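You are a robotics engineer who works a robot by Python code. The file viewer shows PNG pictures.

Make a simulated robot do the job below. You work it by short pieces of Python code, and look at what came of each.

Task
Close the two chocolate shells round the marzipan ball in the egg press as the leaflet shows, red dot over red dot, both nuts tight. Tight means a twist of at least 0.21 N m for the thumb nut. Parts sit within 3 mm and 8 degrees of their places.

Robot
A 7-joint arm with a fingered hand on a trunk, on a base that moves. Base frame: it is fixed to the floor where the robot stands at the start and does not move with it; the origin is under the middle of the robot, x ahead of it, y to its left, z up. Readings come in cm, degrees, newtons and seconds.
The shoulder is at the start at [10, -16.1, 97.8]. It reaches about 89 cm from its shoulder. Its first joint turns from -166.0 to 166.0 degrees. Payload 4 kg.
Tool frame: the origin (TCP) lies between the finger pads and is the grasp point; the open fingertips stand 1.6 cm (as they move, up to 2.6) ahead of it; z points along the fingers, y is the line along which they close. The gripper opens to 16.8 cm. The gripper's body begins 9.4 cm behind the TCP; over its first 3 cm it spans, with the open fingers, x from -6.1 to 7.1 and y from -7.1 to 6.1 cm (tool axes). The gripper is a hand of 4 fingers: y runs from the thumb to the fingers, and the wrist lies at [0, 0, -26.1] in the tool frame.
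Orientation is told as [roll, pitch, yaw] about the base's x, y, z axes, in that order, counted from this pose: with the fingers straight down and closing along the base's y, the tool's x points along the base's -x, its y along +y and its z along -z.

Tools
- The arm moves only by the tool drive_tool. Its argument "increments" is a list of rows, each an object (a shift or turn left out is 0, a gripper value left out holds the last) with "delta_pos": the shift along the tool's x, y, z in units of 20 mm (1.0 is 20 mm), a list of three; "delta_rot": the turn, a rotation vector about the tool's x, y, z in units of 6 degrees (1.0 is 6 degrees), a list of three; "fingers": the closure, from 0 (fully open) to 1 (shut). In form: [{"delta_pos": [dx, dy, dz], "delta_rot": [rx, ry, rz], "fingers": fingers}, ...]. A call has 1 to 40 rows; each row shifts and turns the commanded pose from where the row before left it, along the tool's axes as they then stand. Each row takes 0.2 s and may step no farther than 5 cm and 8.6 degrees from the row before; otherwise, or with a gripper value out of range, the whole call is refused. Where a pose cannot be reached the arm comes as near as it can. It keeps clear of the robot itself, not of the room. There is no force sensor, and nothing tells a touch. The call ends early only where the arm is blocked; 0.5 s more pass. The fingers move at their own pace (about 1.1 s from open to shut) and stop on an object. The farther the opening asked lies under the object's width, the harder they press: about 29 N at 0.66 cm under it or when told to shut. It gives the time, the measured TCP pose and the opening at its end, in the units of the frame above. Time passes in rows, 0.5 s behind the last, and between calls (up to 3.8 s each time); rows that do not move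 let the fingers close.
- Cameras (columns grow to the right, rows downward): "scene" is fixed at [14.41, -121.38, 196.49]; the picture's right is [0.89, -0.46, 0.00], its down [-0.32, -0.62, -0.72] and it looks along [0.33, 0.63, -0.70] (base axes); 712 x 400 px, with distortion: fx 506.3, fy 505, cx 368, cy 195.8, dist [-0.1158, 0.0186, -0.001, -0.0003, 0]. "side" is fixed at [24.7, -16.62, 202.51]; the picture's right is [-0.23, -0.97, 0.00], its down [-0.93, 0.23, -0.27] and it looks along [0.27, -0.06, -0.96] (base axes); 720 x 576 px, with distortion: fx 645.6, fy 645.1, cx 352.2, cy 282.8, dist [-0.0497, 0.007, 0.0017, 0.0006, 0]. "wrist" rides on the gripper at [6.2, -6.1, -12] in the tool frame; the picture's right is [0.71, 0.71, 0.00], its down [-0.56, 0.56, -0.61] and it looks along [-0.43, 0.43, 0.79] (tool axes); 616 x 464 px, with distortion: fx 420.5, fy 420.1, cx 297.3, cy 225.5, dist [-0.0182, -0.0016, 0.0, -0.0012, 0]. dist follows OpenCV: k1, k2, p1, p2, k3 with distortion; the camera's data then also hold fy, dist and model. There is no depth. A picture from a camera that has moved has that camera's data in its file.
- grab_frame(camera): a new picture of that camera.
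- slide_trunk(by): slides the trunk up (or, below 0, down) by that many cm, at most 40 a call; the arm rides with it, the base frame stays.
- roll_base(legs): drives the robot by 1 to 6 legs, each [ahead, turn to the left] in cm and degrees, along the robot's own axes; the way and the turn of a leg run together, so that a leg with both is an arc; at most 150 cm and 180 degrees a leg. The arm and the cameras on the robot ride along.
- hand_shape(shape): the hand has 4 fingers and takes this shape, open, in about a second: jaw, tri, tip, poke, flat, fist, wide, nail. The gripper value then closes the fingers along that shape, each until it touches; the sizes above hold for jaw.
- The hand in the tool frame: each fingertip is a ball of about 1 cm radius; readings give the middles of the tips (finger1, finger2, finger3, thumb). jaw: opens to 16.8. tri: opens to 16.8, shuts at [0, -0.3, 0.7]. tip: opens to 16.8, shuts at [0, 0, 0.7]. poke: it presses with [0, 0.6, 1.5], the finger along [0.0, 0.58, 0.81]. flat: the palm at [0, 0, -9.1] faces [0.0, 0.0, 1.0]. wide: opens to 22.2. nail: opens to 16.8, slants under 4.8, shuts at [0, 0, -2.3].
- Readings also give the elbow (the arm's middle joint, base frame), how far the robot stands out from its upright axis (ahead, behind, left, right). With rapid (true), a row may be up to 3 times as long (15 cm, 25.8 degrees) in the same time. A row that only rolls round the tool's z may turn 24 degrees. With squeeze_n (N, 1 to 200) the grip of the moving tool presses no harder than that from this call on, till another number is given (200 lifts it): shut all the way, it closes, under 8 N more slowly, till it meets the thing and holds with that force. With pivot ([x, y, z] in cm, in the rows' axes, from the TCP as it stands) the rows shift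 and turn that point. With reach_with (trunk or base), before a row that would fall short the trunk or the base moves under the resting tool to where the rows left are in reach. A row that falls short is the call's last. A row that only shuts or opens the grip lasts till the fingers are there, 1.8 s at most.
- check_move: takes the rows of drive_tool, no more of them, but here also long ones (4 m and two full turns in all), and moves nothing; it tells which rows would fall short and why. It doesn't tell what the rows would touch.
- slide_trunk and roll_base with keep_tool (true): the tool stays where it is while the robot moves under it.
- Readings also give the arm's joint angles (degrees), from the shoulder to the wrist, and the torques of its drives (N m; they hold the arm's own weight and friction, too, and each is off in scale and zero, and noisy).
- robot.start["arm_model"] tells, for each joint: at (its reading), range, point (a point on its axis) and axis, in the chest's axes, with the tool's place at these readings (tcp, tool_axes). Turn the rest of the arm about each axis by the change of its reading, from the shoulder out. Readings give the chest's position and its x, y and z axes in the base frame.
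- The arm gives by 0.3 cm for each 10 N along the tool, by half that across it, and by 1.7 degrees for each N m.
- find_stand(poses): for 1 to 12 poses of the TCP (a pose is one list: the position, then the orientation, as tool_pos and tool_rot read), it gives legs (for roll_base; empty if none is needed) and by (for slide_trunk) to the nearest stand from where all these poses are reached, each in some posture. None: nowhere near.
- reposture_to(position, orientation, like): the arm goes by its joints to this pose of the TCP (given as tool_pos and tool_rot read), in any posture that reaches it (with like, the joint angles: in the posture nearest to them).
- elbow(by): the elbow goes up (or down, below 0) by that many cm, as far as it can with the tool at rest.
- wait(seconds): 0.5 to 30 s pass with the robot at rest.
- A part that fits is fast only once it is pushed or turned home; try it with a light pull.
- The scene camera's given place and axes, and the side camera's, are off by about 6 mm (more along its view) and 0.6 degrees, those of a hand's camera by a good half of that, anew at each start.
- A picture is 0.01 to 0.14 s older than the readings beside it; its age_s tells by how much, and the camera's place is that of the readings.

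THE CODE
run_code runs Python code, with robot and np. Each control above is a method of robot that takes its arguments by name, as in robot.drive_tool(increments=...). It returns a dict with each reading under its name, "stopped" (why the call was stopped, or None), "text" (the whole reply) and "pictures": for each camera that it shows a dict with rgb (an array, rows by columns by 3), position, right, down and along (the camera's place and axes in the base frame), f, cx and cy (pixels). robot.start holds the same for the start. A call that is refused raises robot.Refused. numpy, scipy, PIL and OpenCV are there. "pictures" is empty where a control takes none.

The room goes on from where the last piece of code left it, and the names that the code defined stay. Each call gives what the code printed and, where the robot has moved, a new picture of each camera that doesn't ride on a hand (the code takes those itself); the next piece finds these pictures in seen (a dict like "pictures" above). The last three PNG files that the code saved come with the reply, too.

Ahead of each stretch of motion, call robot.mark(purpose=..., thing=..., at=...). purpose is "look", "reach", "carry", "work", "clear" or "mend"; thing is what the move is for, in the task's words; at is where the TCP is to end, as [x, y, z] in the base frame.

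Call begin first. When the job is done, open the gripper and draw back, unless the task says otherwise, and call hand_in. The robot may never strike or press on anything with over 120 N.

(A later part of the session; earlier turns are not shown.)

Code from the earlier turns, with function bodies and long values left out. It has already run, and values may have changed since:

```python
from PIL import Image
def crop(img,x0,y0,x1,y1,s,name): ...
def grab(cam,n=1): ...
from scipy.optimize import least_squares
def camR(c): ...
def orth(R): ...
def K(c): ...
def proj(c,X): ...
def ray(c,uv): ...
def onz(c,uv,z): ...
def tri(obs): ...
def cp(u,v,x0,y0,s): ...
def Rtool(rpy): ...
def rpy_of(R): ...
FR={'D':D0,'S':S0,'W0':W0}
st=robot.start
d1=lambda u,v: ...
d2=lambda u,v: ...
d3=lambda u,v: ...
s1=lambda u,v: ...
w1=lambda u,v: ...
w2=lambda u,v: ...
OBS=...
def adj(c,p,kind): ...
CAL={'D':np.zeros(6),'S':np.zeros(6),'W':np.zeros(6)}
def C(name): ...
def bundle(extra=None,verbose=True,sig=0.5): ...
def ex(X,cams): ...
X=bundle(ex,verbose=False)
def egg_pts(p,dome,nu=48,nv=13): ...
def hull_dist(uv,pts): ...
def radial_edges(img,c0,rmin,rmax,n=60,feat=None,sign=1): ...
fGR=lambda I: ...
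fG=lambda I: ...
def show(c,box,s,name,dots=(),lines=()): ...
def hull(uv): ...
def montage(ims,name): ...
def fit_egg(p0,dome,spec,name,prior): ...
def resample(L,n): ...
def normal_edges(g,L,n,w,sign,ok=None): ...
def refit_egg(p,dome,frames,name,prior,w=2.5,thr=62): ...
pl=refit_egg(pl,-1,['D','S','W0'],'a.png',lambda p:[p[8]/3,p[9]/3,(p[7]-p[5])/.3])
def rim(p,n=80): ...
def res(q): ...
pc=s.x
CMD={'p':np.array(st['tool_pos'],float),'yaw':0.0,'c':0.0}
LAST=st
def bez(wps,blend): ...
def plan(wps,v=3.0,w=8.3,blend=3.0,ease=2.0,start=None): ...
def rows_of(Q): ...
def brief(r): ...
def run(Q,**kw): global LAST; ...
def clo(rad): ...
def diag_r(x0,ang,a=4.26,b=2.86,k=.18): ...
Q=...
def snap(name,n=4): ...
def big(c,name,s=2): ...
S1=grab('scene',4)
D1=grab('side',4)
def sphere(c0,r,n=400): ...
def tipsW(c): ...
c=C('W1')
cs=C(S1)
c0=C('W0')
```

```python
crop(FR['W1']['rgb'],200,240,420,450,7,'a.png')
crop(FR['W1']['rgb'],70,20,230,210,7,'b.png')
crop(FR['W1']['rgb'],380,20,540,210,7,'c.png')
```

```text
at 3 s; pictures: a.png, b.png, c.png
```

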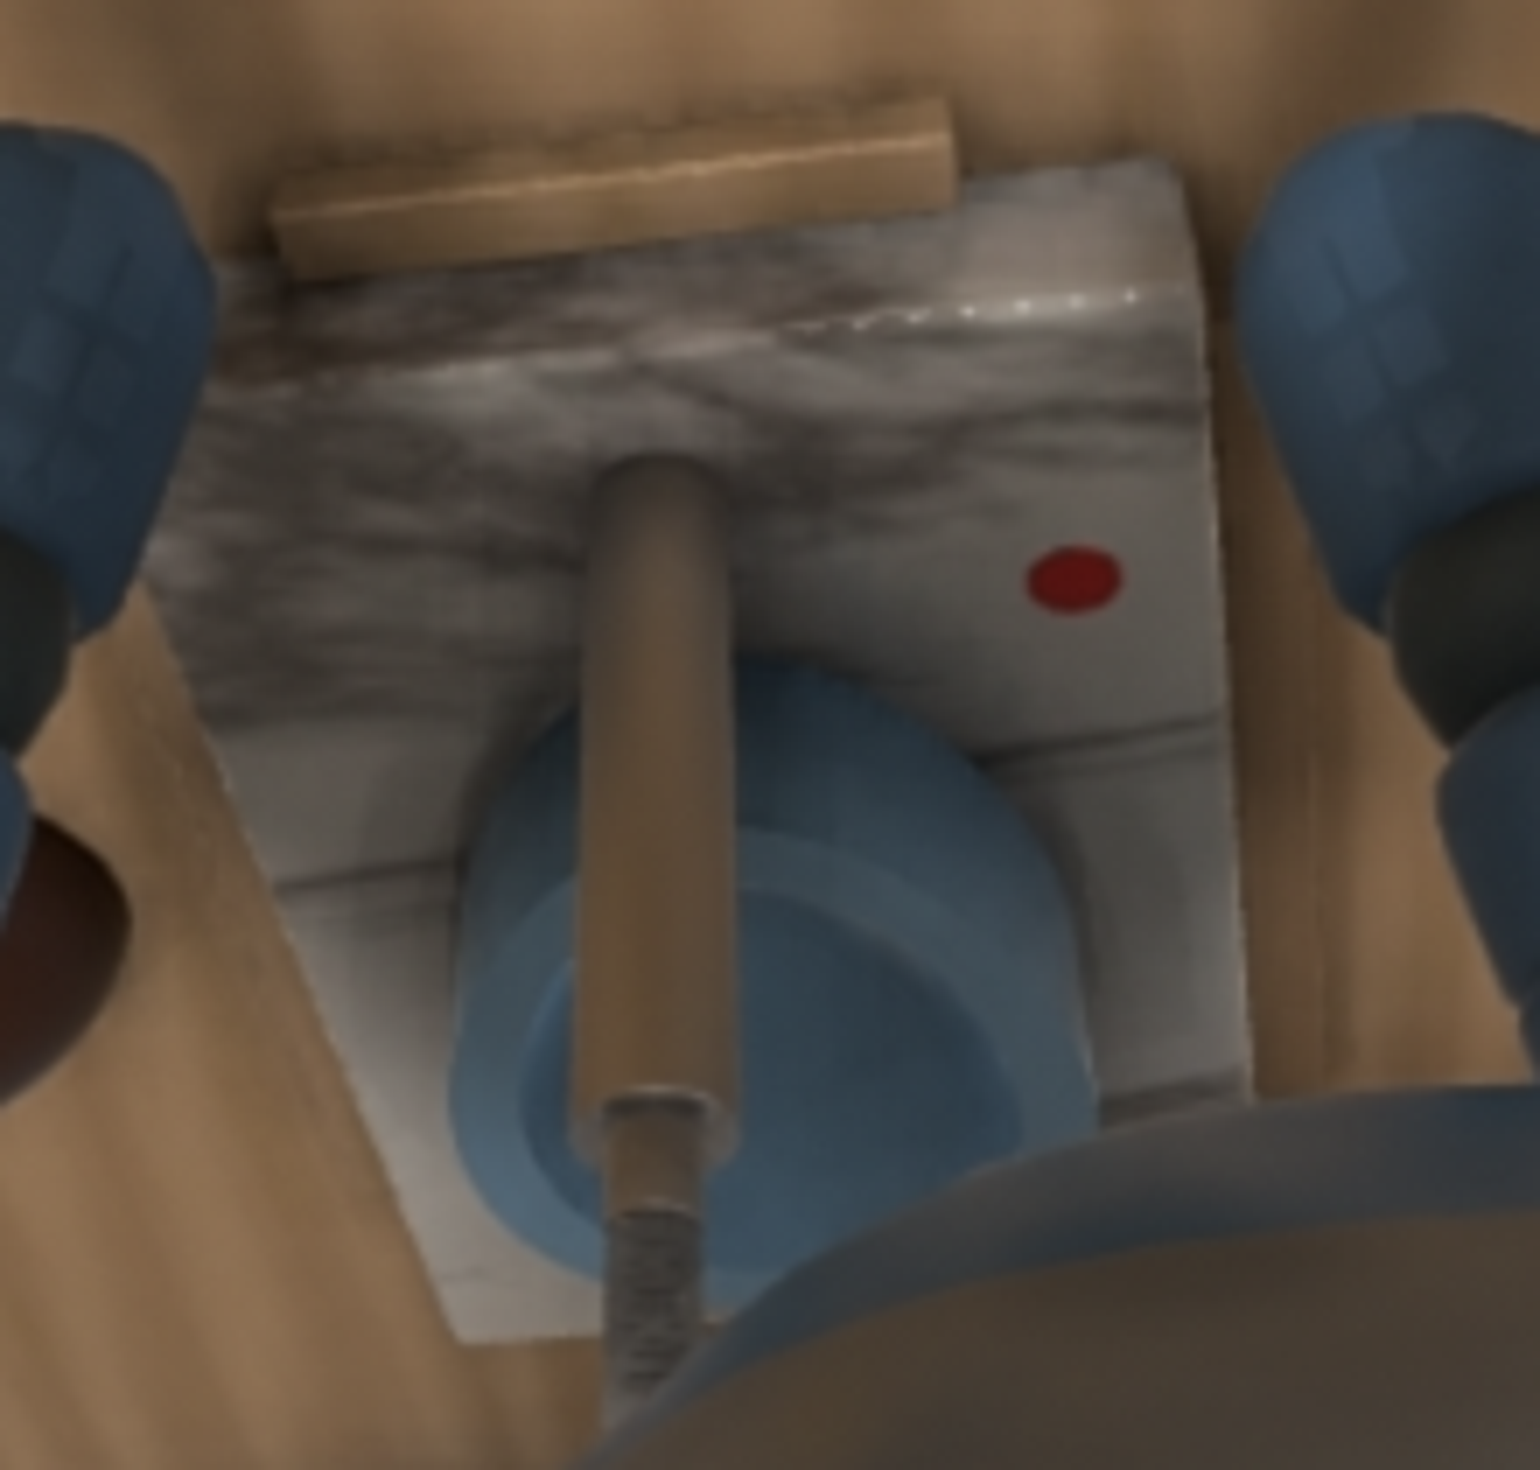

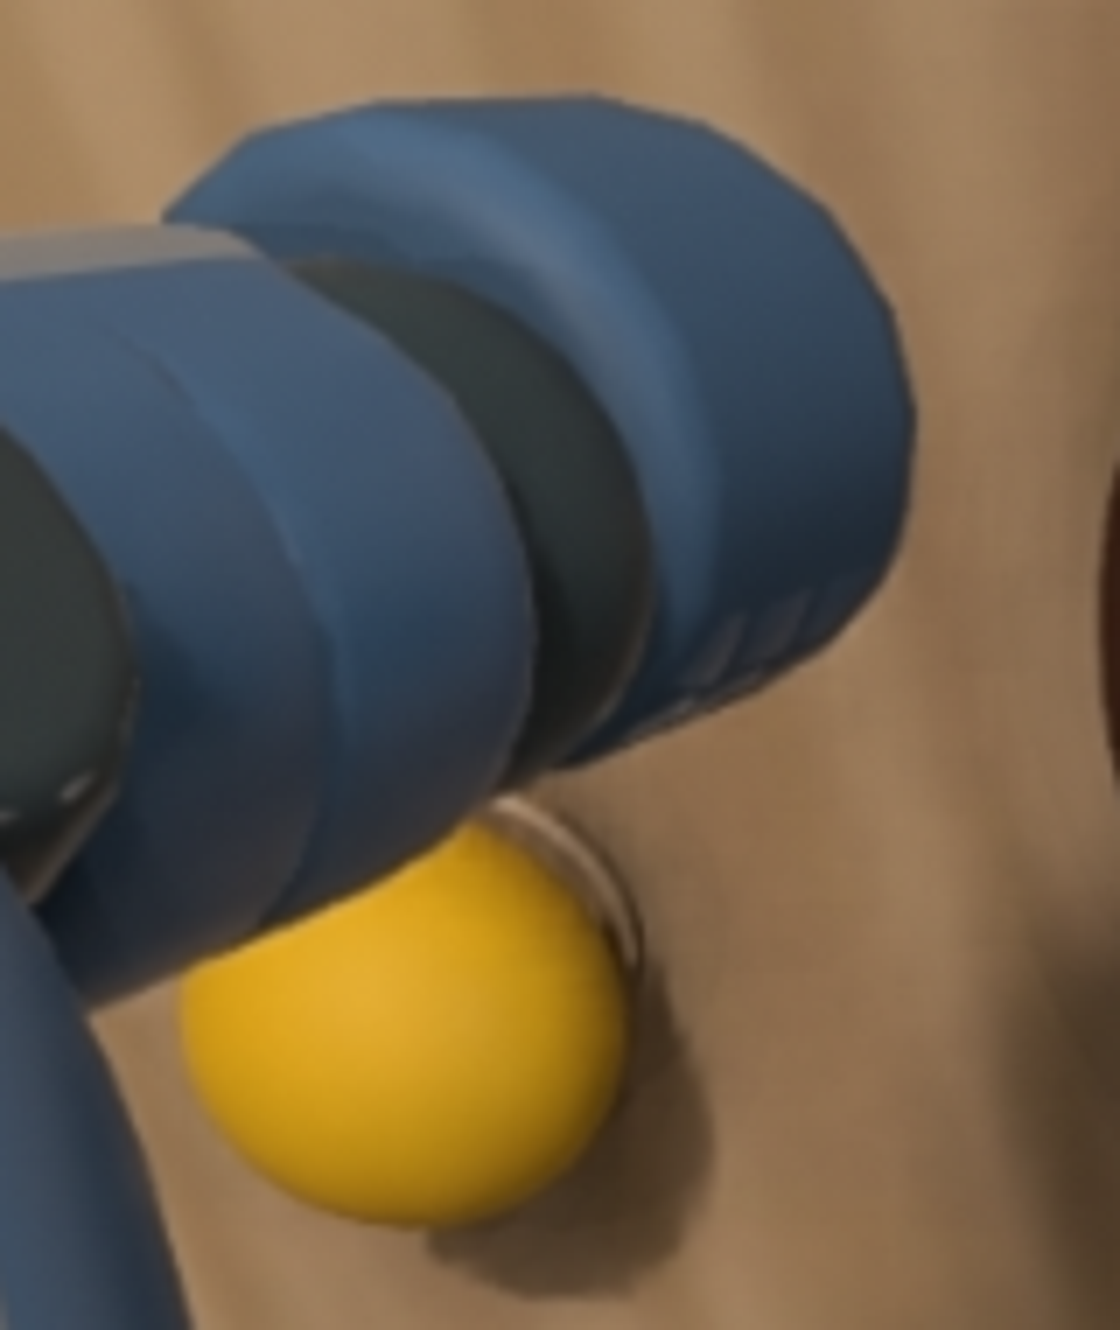

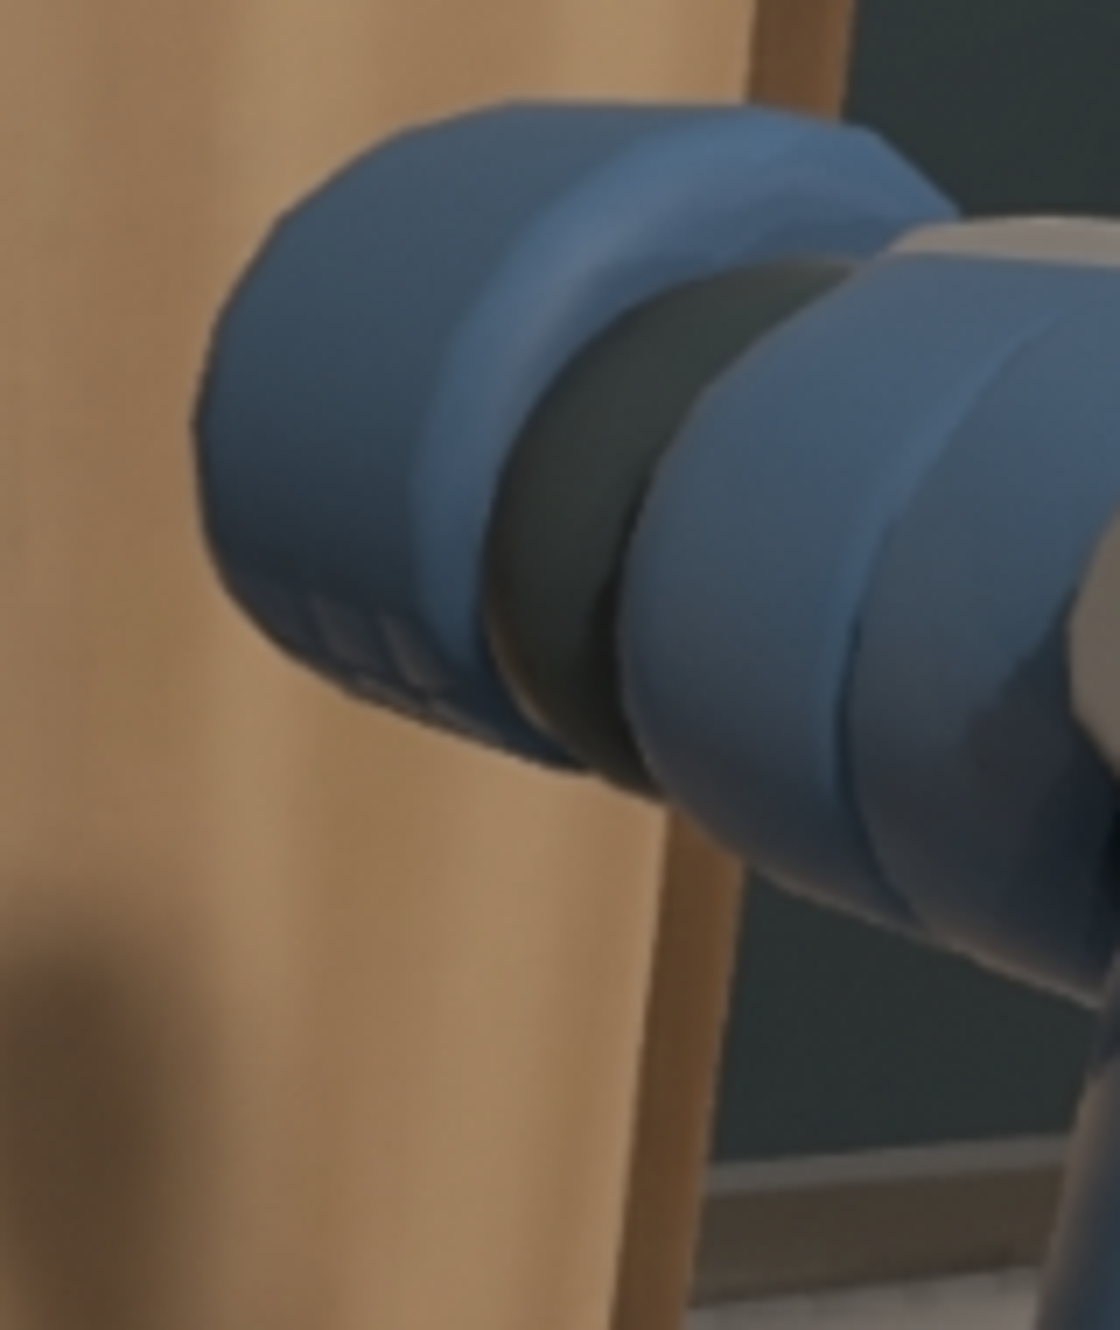

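```python
wa=lambda u,v:cp(u,v,200,240,7); wb=lambda u,v:cp(u,v,70,20,7); wc=lambda u,v:cp(u,v,380,20,7)
def fit_sphere_center(c,pts):
    d=ray(c,pts); n=np.linalg.lstsq(d,np.ones(len(d)),rcond=None)[0]; ang=np.arccos(1/np.linalg.norm(n)); n/=np.linalg.norm(n)
    return proj(c,c['position']+20*n)[0],ang
bp=[wb(*q) for q in[(180,1010),(200,1100),(280,1188),(410,1229),(520,1203),(600,1115),(626,1020),(600,920),(530,848)]]
bc,ang=fit_sphere_center(FR['W1'],bp); print(bc,np.sin(ang)*np.linalg.norm(X['ball']-FR['W1']['position']))
OBS['ball']['W1']=bc; OBS['dot']['W1']=wa(1074,579); OBS['mFL']['W1']=wa(460,1343)
OBS['mNR']={'W1':wa(1201,285),'W0':w1(1107,470)}
OBS['shR']={'W1':wa(655,1135),'W0':w1(979,840)}
OBS['bat1']={'W1':wa(950,130),'W0':w1(950,425)}
OBS['vein1']={'W1':wa(275,888),'D':d1(680,278)}
OBS['vein2']={'W1':wa(1222,715),'D':d1(915,818),'W0':w1(1243,572)}
# camera in tool frame
def nominal_W():
    fs=[f for f in FR if f[0]=='W']
    c=dict(FR['W0']); c['position']=np.mean([FR[f]['Rt'].T@(FR[f]['position']-FR[f]['pt']) for f in fs],0)
    c['right'],c['down'],c['along']=orth(np.mean([camR(FR[f])@FR[f]['Rt'] for f in fs],0)); return c
MIR=[(wb(915,410),wc(192,425),12.3),(wb(592,95),wc(513,101),11.6),(wb(825,208),wc(278,218),12.2),(wb(245,138),wc(868,128),10.2),(wb(890,308),wc(216,325),12.3),(wa(215,290),wa(1237,288),17.6),(w2(363,645),w2(849,642),19.5)]
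def mir_res(cW):
    r=[]; n=np.array([1,1,0])/2**.5
    for a,b,dep in MIR:
        da,db=ray(cW,[a,b]); al=cW['along']
        A=cW['position']+da*dep/(da@al); B=cW['position']+db*dep/(db@al)
        r+=[(A+B)@n/2/.03, ((A-B)-n*((A-B)@n))@cW['down']/.08]
    return r
def bundle(extra=None,verbose=True,sig=0.5,jp=.04,jr=.06):
    names=[n for n in OBS if len(OBS[n])>=2]
    X0=[tri([(C(f),uv) for f,uv in OBS[n].items()])[0] for n in names]
    wf=[f for f in FR if f[0]=='W']; NW=nominal_W()
    def unpack(p):
        cal={'D':p[0:6],'S':p[6:12],'W':p[12:18]}
        jit={f:p[18+6*i:24+6*i] for i,f in enumerate(wf)}
        X=dict(zip(names,p[18+6*len(wf):].reshape(-1,3)))
        return cal,jit,X
    byf={f:[n for n in names if f in OBS[n]] for f in FR}
    def res(p):
        cal,jit,X=unpack(p); r=[]
        cams={f:adj(FR[f],cal[f[0]]+(jit[f] if f in jit else 0),f[0]) for f in FR}
        for f in FR:
            if byf[f]: r+=list(((proj(cams[f],[X[n] for n in byf[f]])-[OBS[n][f] for n in byf[f]])/(sig if f[0]!='W' else sig*1.5)).ravel())
        for k in 'DS': r+=list(cal[k]/[.35,.35,.6,.35,.35,.35])
        r+=list(cal['W']/[.2,.2,.3,.25,.25,.25])
        for f in wf: r+=list(jit[f]/[jp,jp,jp,jr,jr,jr])
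        r+=mir_res(adj(NW,cal['W'],0))
        if extra: r+=list(extra(X,cams))
        return np.array(r)
    p0=np.r_[CAL['D'],CAL['S'],CAL['W'],np.zeros(6*len(wf)),np.ravel(X0)]
    s=least_squares(res,p0,loss='soft_l1',f_scale=2)
    cal,jit,X=unpack(s.x); CAL.update(cal); JIT.update(jit)
    cov=np.linalg.inv(s.jac.T@s.jac); sd=np.sqrt(np.diag(cov))
    print(CAL, sd[12:18]); print('mir',np.array(mir_res(adj(NW,cal['W'],0))))
    if verbose:
        print(jit)
        for i,n in enumerate(names):
            print(n,X[n],sd[18+6*len(wf)+3*i:][:3],{f:np.round(proj(C(f),X[n])[0]-uv,1).tolist() for f,uv in OBS[n].items()})
    return X
JIT={}
def C(name):
    c=FR[name] if isinstance(name,str) else name
    k=name[0] if isinstance(name,str) else c['kind']
    return adj(c,CAL[k]+(JIT.get(name,0) if isinstance(name,str) else 0),k)
def ex(X,cams):
    z=[X[k][2] for k in('bNR','bFR','bFL','bNL')]; m=[X[k][2] for k in('dot','mFR','mFL','mNR','vein1','vein2')]
    return list((np.array(z)-np.mean(z))/.05)+list((np.array(m)-np.mean(m))/.05)+[(X['postR'][2]-X['postL'][2])/.05,(X['nutR'][2]-X['nutL'][2])/.05,(X['bardot'][2]-X['barholeF'][2])/.05]+list((X['shR']-X['postR'])[:2]/.03)
X=bundle(ex)
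pl=refit_egg(pl+np.r_[.3,-.1,np.zeros(8)],-1,['D','S','W0','W1'],'a.png',lambda p:[p[8]/3,p[9]/3,(p[7]-p[5])/.3],w=4); print(pl)
```

```text
[127.75 164.94] 1.594061818337348
{'D': array([ 0.01, -0.18, -0.26,  0.11, -0.18, -0.05]), 'S': array([-0.05,  0.  , -0.14,  0.06, -0.17, -0.67]), 'W': array([-0.14,  0.1 ,  0.38,  0.06,  0.27, -0.12])} [0.04 0.18 0.24 0.15 0.16 0.13]
mir [-0.16 -0.9  -0.34 -0.41 -0.35 -0.63 -0.4   0.31 -0.17 -1.    0.97 -0.07  0.64  0.43]
{'W0': array([-0.01, -0.  ,  0.01,  0.01, -0.  ,  0.01]), 'W1': array([ 0.01,  0.01, -0.  , -0.  , -0.01, -0.  ])}
dot [ 44.23 -10.54  86.94] [0.08 0.18 0.33] {'D': [0.1, 0.3], 'S': [0.2, 0.1], 'W0': [0.4, 0.2], 'W1': [-0.3, -0.2]}
ball [ 55.92 -24.52  86.8 ] [0.13 0.16 0.37] {'D': [-0.0, 0.3], 'S': [-0.0, -0.2], 'W0': [0.4, 0.1], 'W1': [-0.3, -0.2]}
nutR [ 63.95 -25.19  86.6 ] [0.16 0.18 0.38] {'D': [0.0, -0.2], 'S': [0.2, -0.3], 'W0': [0.4, -0.5]}
nutL [69.75  2.9  86.6 ] [0.17 0.25 0.38] {'D': [0.2, -0.1], 'S': [0.0, 0.0], 'W0': [0.3, 0.4]}
bNR [ 37.62 -35.42  84.7 ] [0.1  0.15 0.38] {'D': [0.0, 0.5], 'S': [0.0, -0.2], 'W0': [-0.4, 0.2]}
bFR [ 79.43 -33.21  84.71] [0.21 0.21 0.39] {'D': [-0.2, 0.1], 'S': [0.2, 0.3]}
bFL [76.23 26.65 84.71] [0.23 0.34 0.39] {'D': [-0.1, 0.1], 'S': [0.2, 0.3]}
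bNL [34.48 24.43 84.69] [0.16 0.3  0.39] {'D': [0.2, 0.1], 'S': [0.0, -0.6]}
postR [ 48.19 -12.44  96.05] [0.08 0.17 0.32] {'D': [-0.2, -2.1], 'S': [-0.4, 0.1], 'W0': [-0.0, -0.2]}
postL [47.23  2.2  96.06] [0.12 0.21 0.32] {'D': [-0.1, -0.2], 'S': [-0.4, 0.4]}
bardot [60.85 18.65 87.96] [0.18 0.31 0.45] {'D': [-0.0, -0.0], 'S': [-0.0, 0.0]}
barholeF [63.77 19.08 87.96] [0.19 0.31 0.45] {'D': [0.0, 0.1], 'S': [0.2, -0.1]}
knob [56.36 17.93 89.98] [0.18 0.31 0.48] {'D': [0.0, 0.1], 'S': [0.1, -0.0]}
mFR [ 53.79 -14.14  86.92] [0.11 0.18 0.33] {'D': [0.1, -0.1], 'W0': [-0.0, 0.2], 'S': [-0.3, 0.1]}
mFL [52.83  4.82 86.92] [0.11 0.22 0.33] {'D': [0.1, 0.1], 'W0': [-0.3, 0.8], 'S': [0.0, 0.0], 'W1': [0.3, -0.1]}
peg1 [ 69.64 -17.76  85.77] [0.2  0.2  0.42] {'D': [0.2, -0.3], 'W0': [0.5, -0.0]}
peg2 [69.3  -9.7  85.54] [0.19 0.22 0.41] {'D': [0.0, -0.0], 'W0': [0.0, -0.0]}
mNR [ 42.92 -14.18  86.9 ] [0.09 0.41 0.33] {'W1': [0.3, 4.6], 'W0': [-6.1, -5.4]}
shR [ 48.2  -12.44  93.85] [0.08 0.17 0.3 ] {'W1': [0.7, -0.1], 'W0': [-0.1, 0.3]}
bat1 [ 45.16 -15.7   85.7 ] [0.08 0.21 0.36] {'W1': [-0.0, 0.1], 'W0': [-0.1, -0.1]}
vein1 [53.38 -6.01 86.94] [0.1  0.2  0.33] {'W1': [-0.2, -0.3], 'D': [-0.2, 0.3]}
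vein2 [42.7  -8.18 86.95] [0.09 0.18 0.33] {'W1': [-0.3, -0.6], 'D': [-0.0, 0.1], 'W0': [0.4, 0.3]}
[ 47.02 -25.89  87.88  83.61   4.26   2.88   0.21   2.66   0.3    1.36]
at 3 s; pictures: a.png
```

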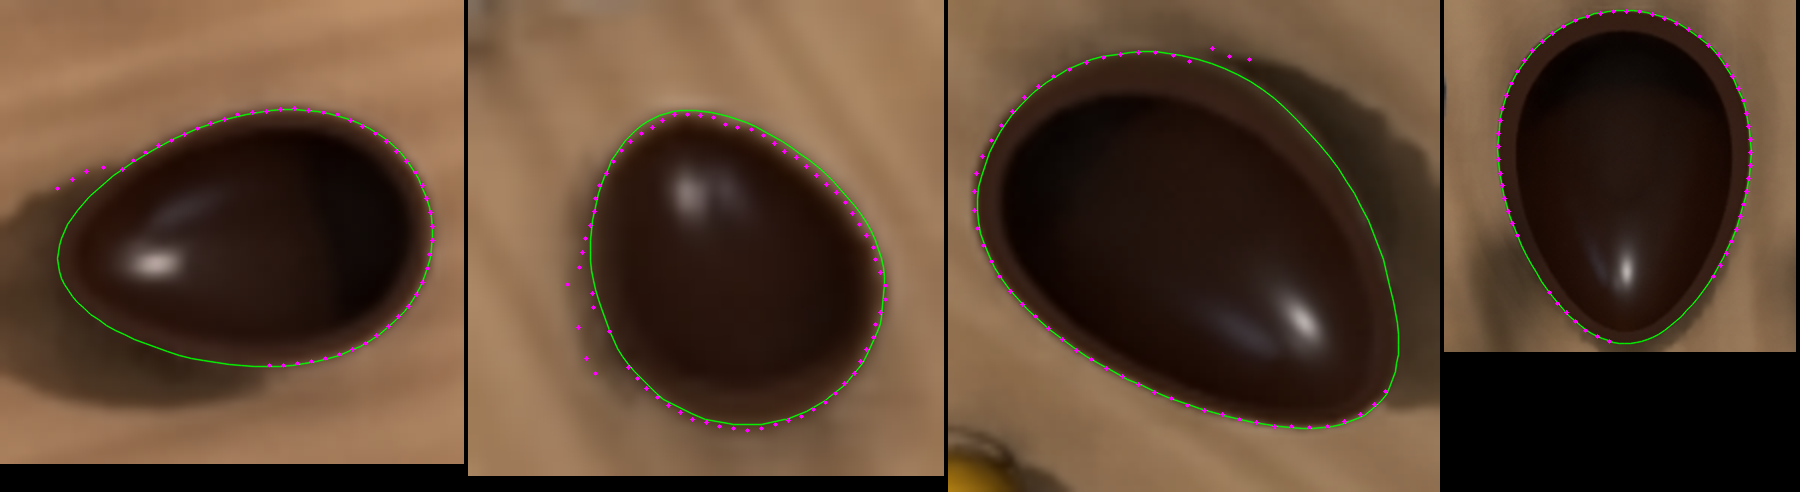

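```python
del OBS['mNR']['W0']; del OBS['postR']['D']
def ex(X,cams):
    z=[X[k][2] for k in('bNR','bFR','bFL','bNL')]; m=[X[k][2] for k in('dot','mFR','mFL','mNR','vein1','vein2') if k in X]
    return list((np.array(z)-np.mean(z))/.05)+list((np.array(m)-np.mean(m))/.05)+[(X['postR'][2]-X['postL'][2])/.05,(X['nutR'][2]-X['nutL'][2])/.05,(X['bardot'][2]-X['barholeF'][2])/.05]+list((X['shR']-X['postR'])[:2]/.03)
X=bundle(ex,False)
pl=refit_egg(pl,-1,['D','S','W0','W1'],'a.png',lambda p:[p[8]/3,p[9]/3,(p[7]-p[5])/.3],w=2); print(pl)
g=pl[:2]-.5*np.array([np.cos(np.radians(pl[3])),np.sin(np.radians(pl[3]))])+[.08,.02]
gz=pl[2]+.4
robot.mark(purpose='reach',thing='lower chocolate shell',at=[float(g[0]),float(g[1]),float(gz)])
r=run(plan([[*g,91.5,pl[3]-45,.44],[*g,gz,pl[3]-45,.46]],v=2,blend=2))
c=snap('W2'); big(c,'b.png')
```

```text
{'D': array([ 0.06, -0.01, -0.27,  0.04, -0.19, -0.08]), 'S': array([-0.05, -0.02, -0.07,  0.05, -0.16, -0.68]), 'W': array([-0.15,  0.1 ,  0.3 ,  0.12,  0.21, -0.15])} [0.04 0.18 0.24 0.15 0.16 0.13]
mir [-0.17 -0.94 -0.36 -0.47 -0.35 -0.67 -0.47  0.25 -0.17 -1.04  1.02 -0.11  0.71  0.36]
[ 46.99 -25.92  87.9   84.45   4.25   2.88   0.21   2.31  -1.21  -0.13]
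{'stopped': None, 'time': 4.1, 'tool_pos': [46.82, -26.53, 87.98], 'tool_rot': [-0.2, 0.1, 39.3], 'finger_gap': 9.05, 'fingertips': [[5.4, 0.0, 0.64], [-0.01, 5.47, 0.56], [-5.44, -0.06, 0.58], [0.04, -5.49, 0.7]], 'joint angles': [122.2, -100.9, 72.1, 17.7, -61.1, 90.2, -89.6], 'joint torques': [-0.23, -0.62, -18.65, -5.9, -0.16, -0.08, 0.04]}
cmd [ 47.02 -26.4   88.3 ] 39.45 0.46 rows 6
at 4 s; pictures: scene, side, a.png, b.png
```

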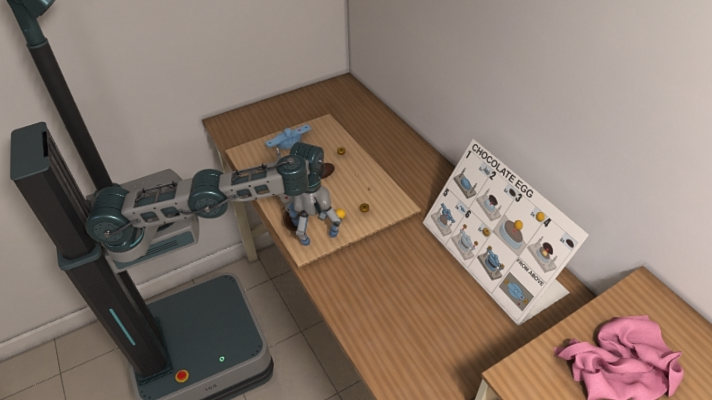

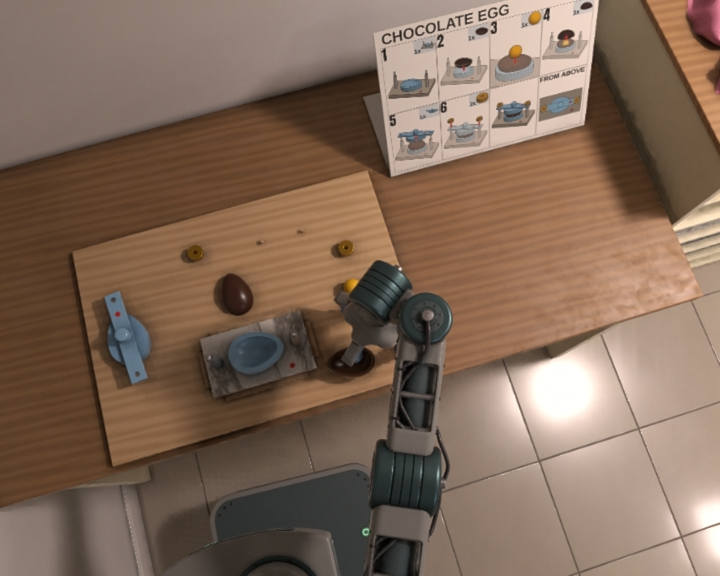

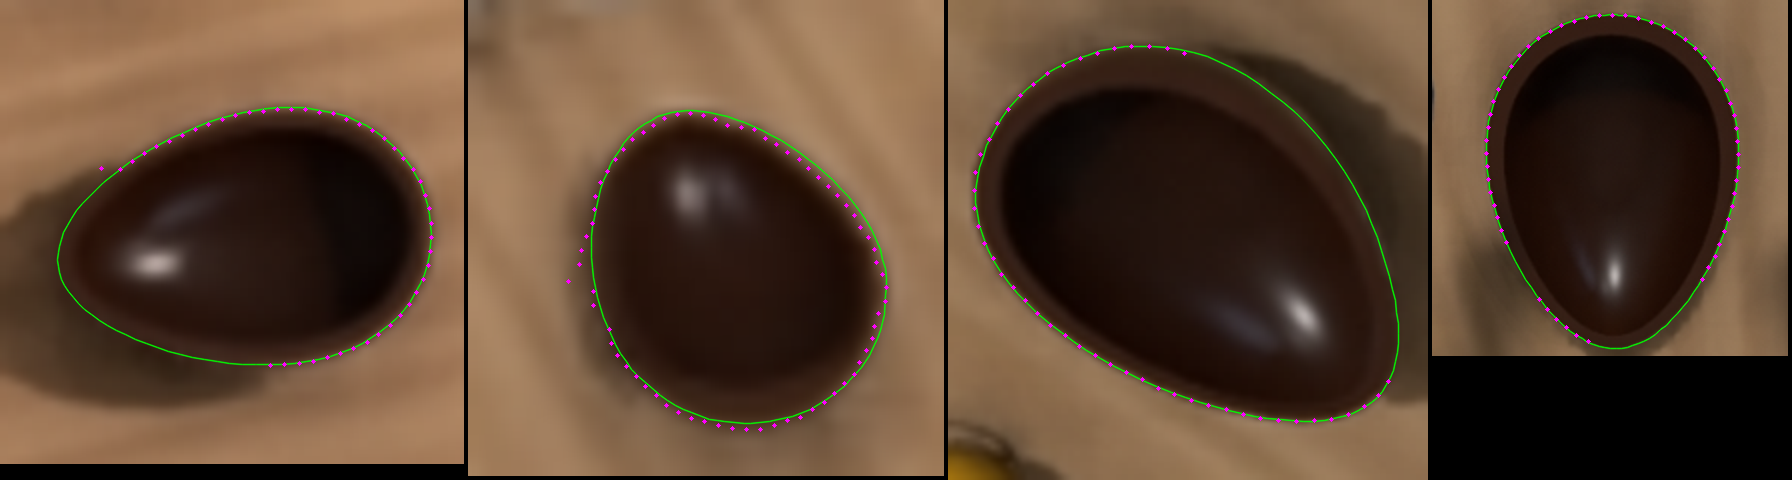

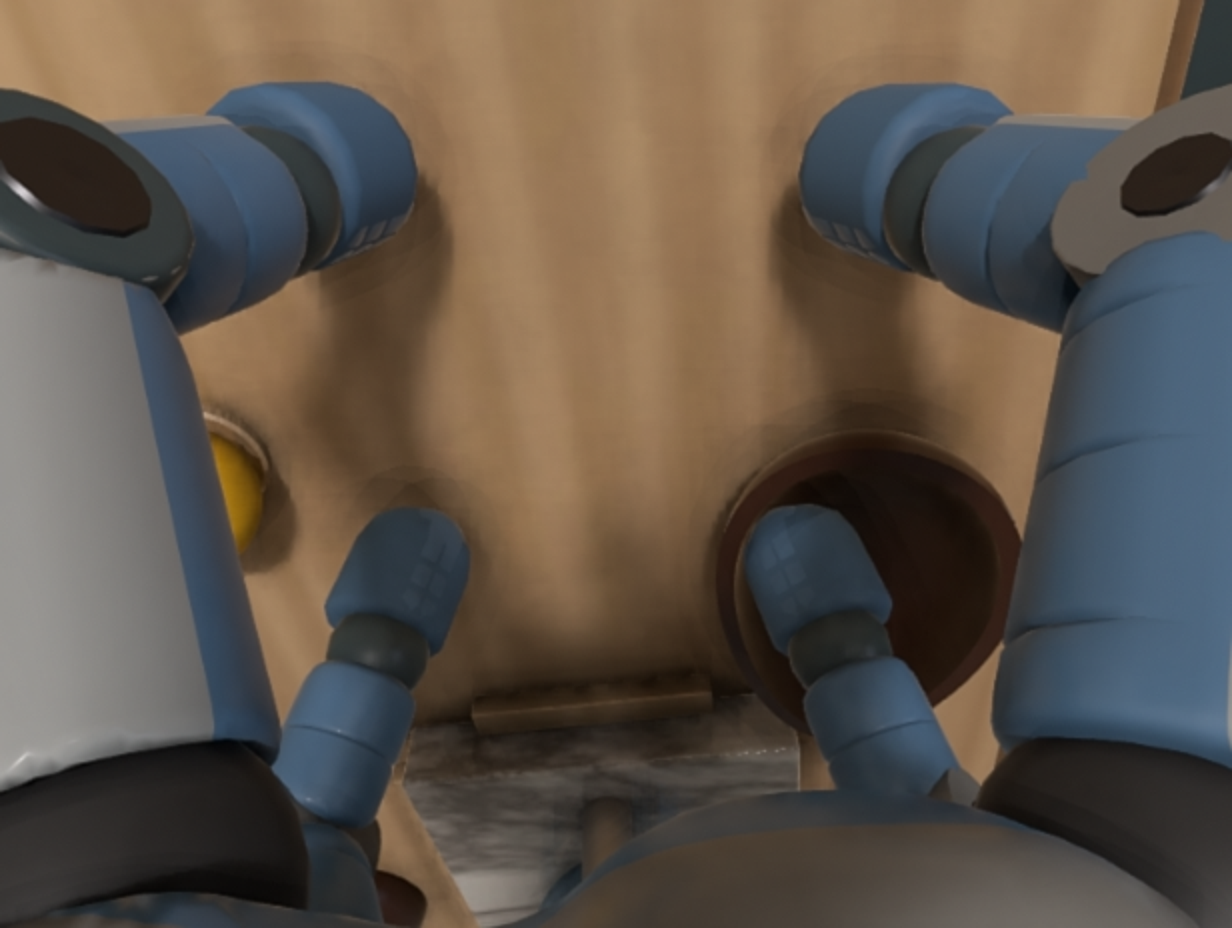

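```python
print(LAST['text'])
Qp=plan([[*g,91.5,pl[3]-45,.44],[*g,gz,pl[3]-45,.46]],v=2,blend=2,start=np.array([46.48,-26.32,95,39.4,.42])); print(Qp)
for r_ in rows_of(Qp): print(np.round(r_['delta_pos'],3),np.round(r_['delta_rot'],3),round(r_['fingers'],3))
a=grab('wrist',1); b=grab('wrist',1)
print(np.abs(a['rgb'].astype(int)-b['rgb']).max(), a['position'],b['position'],FR['W2']['position'])
crop(np.clip(b['rgb']*1.6,0,255).astype(np.uint8),320,180,540,400,6,'a.png')
S2=grab('scene',4); D2=grab('side',4)
crop(S2['rgb'],260,160,380,260,10,'b.png'); crop(D2['rgb'],290,270,410,400,9,'c.png')
```

```text
time: 4.1
tool_pos: [46.82, -26.53, 87.98]
tool_rot: [-0.2, 0.1, 39.3]
finger_gap: 9.05
shape: jaw
fingertips: [[5.4, 0.0, 0.64], [-0.01, 5.47, 0.56], [-5.44, -0.06, 0.58], [0.04, -5.49, 0.7]]
joint angles: [122.2, -100.9, 72.1, 17.7, -61.1, 90.2, -89.6]
joint torques: [-0.23, -0.62, -18.65, -5.9, -0.16, -0.08, 0.04]
elbow: [21.26, -23.5, 110.45]
joints allow a turn about the tool's z of: [60.0, -100.0]
trunk travel left (down, up): [-54.2, 4.8]
robot x, y, heading: [-0.02, 0.17, -0.1]
stands out: [54.7, 25.5, 26.7, 38.0]
chest position: [-0.0, 0.04, 105.71]
chest axes: [[1.0, 0.0, -0.0001], [0.0, 1.0, 0.0001], [0.0001, -0.0001, 1.0]]
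[[ 46.48 -26.32  95.    39.4    0.42]
 [ 46.54 -26.33  94.58  39.41   0.42]
 [ 46.74 -26.36  93.34  39.42   0.43]
 [ 46.93 -26.39  91.66  39.44   0.44]
 [ 47.02 -26.4   89.98  39.45   0.45]
 [ 47.02 -26.4   88.72  39.45   0.46]
 [ 47.02 -26.4   88.3   39.45   0.46]]
[-0.02 -0.02  0.21] [ 0.  0. -0.] 0.422
[-0.07 -0.07  0.62] [ 0.  0. -0.] 0.43
[-0.07 -0.07  0.84] [ 0.  0. -0.] 0.439
[-0.03 -0.03  0.84] [ 0.  0. -0.] 0.45
[-0.   -0.    0.63] [ 0.  0. -0.] 0.457
[0.   0.   0.21] [ 0.  0. -0.] 0.46
8 [ 46.09 -35.2  100.  ] [ 46.09 -35.2  100.  ] [ 46.09 -35.2  100.  ]
at 4 s; pictures: a.png, b.png, c.png
```

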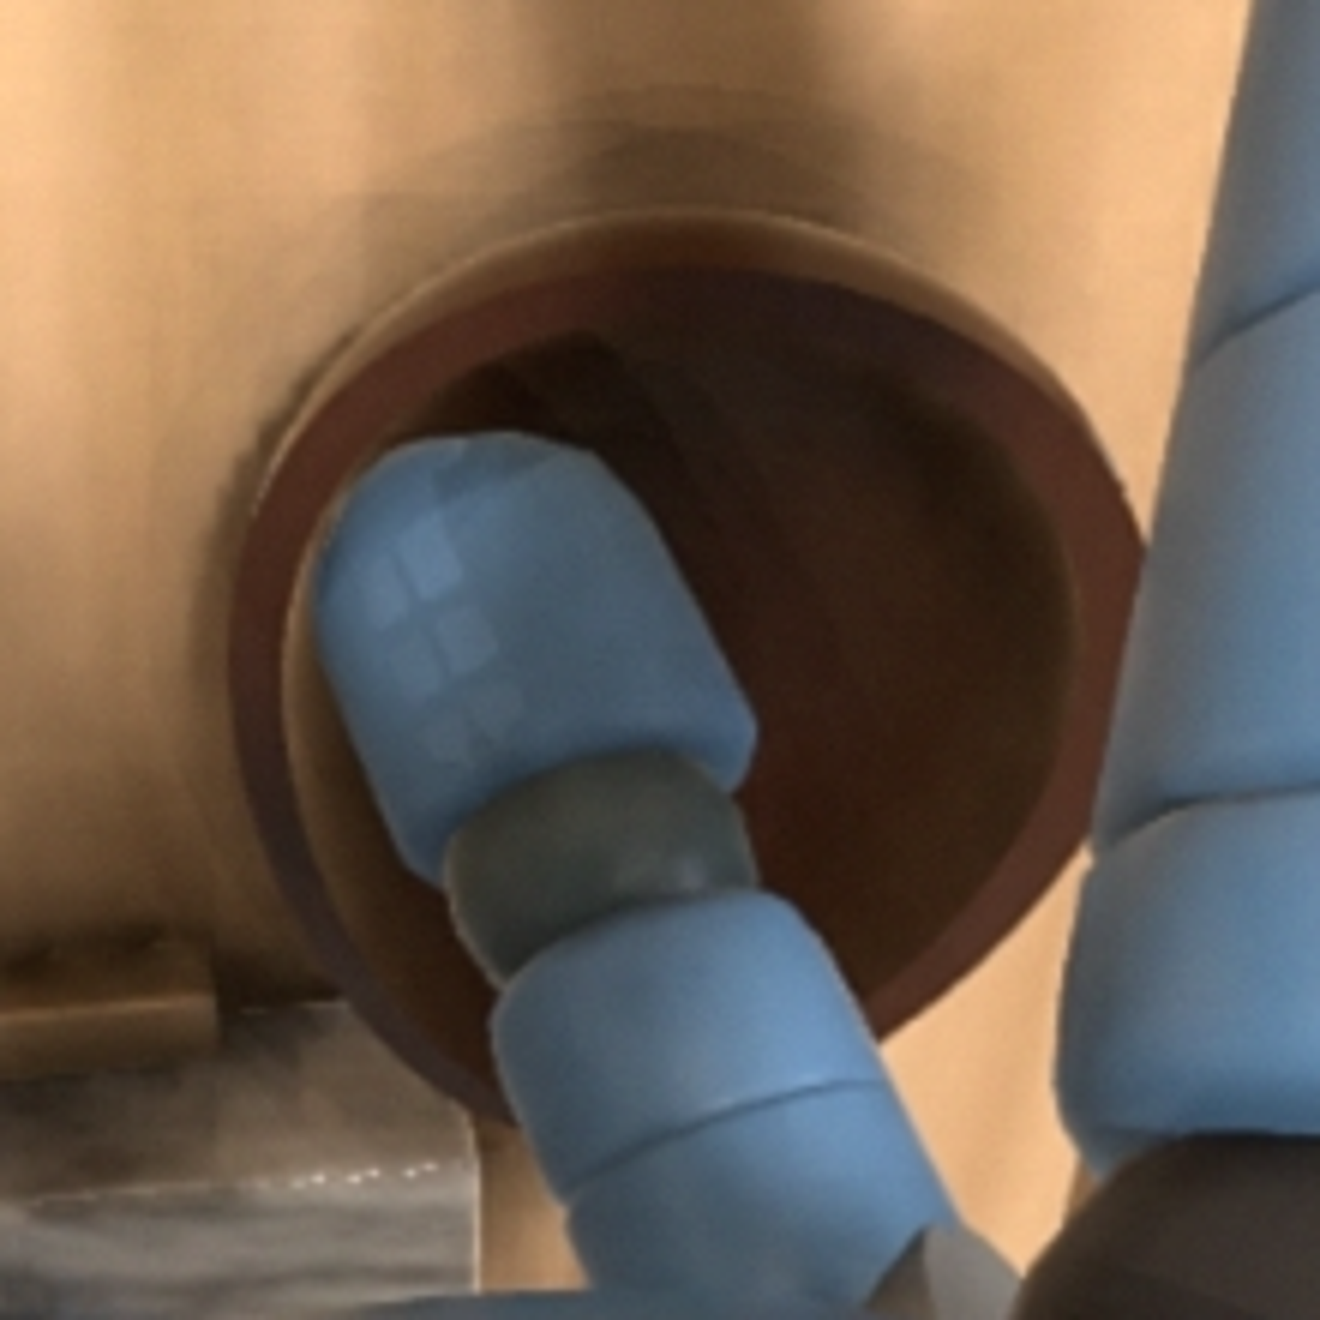

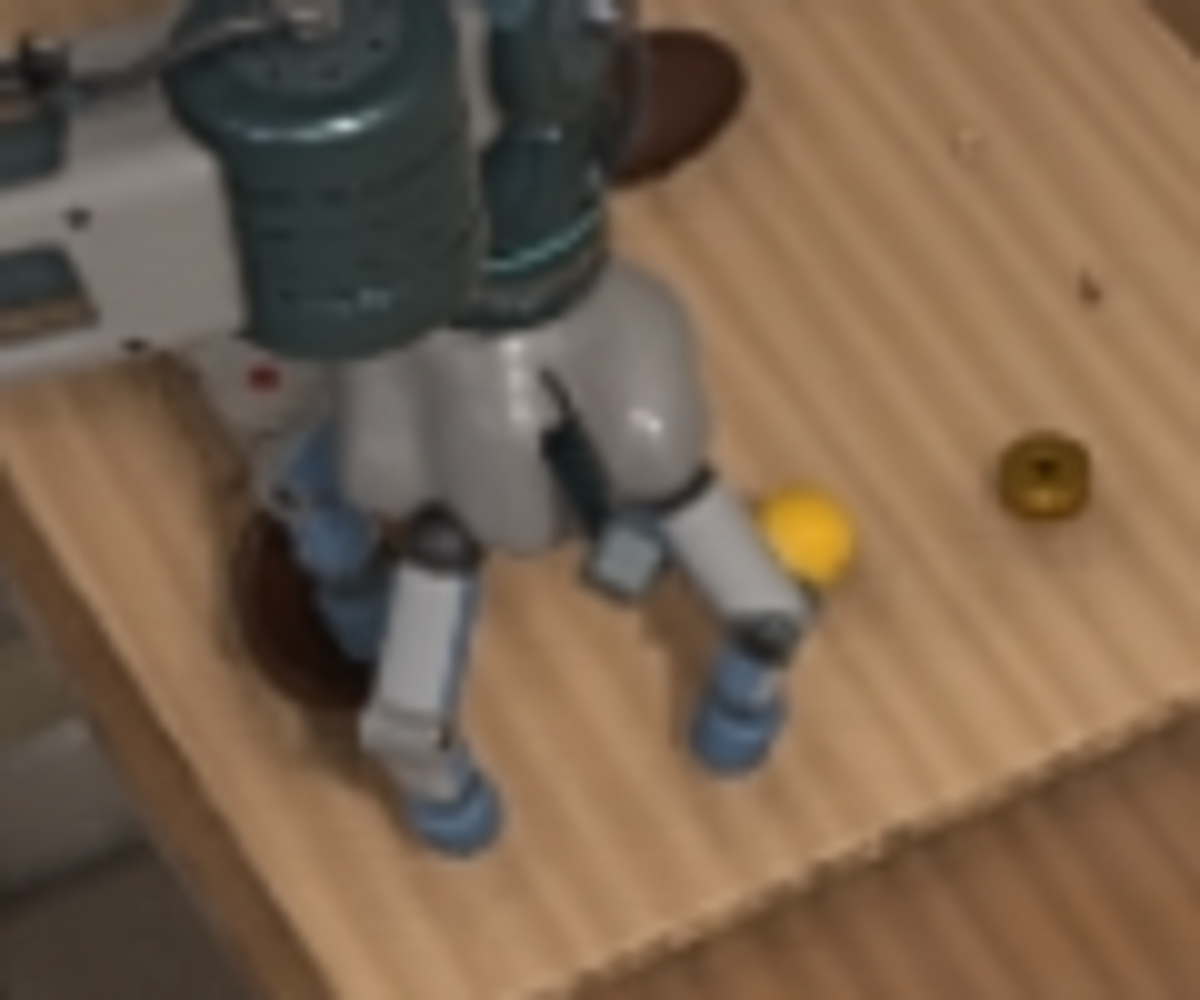

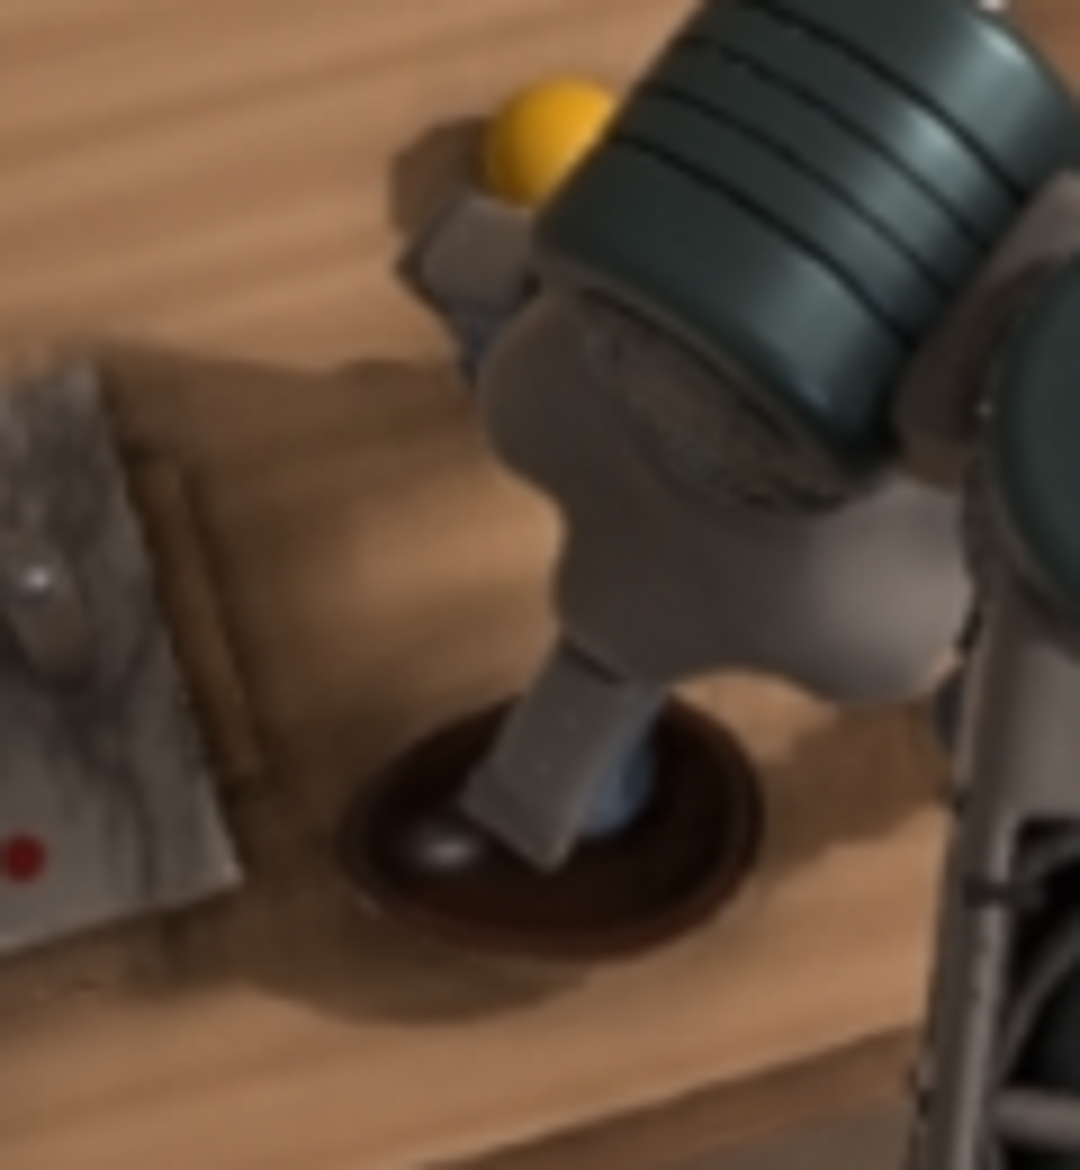

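```python
D2['kind']='D'; cd=C(D2)
e=onz(cd,[cp(340,845,290,270,9),cp(765,820,290,270,9)],87.9); print(e,np.degrees(np.arctan2(*(e[0]-e[1])[[1,0]])))
ang=np.degrees(np.arctan2(*(e[0]-e[1])[[1,0]])); u=(e[0]-e[1])[:2]/np.linalg.norm(e[0]-e[1])
g=e.mean(0)[:2]-.5*u
robot.mark(purpose='mend',thing='lower chocolate shell',at=[float(g[0]),float(g[1]),93.0])
r=run(plan([[47.02,-26.4,93,39.45,.46],[*g,93,ang-45,.46]],v=2,blend=2))
c=snap('W3'); big(c,'a.png')
S3=grab('scene',4); D3=grab('side',4)
crop(S3['rgb'],250,150,370,250,10,'b.png')
```

```text
[[ 42.84 -16.83  87.9 ]
 [ 41.33 -25.15  87.9 ]] 79.74670763041354
{'stopped': None, 'time': 6.5, 'tool_pos': [41.95, -21.55, 92.92], 'tool_rot': [0.1, -0.2, 34.9], 'finger_gap': 9.05, 'fingertips': [[5.4, 0.0, 0.64], [-0.01, 5.47, 0.56], [-5.44, -0.06, 0.58], [0.04, -5.49, 0.7]], 'joint angles': [131.5, -111.5, 61.4, 28.6, -80.4, 89.8, -64.5], 'joint torques': [-1.54, 0.01, -17.73, -5.02, -0.12, -0.13, -0.03]}
cmd [ 41.99 -21.48  93.  ] 34.75 0.46 rows 8
at 6 s; pictures: scene, side, a.png, b.png
```

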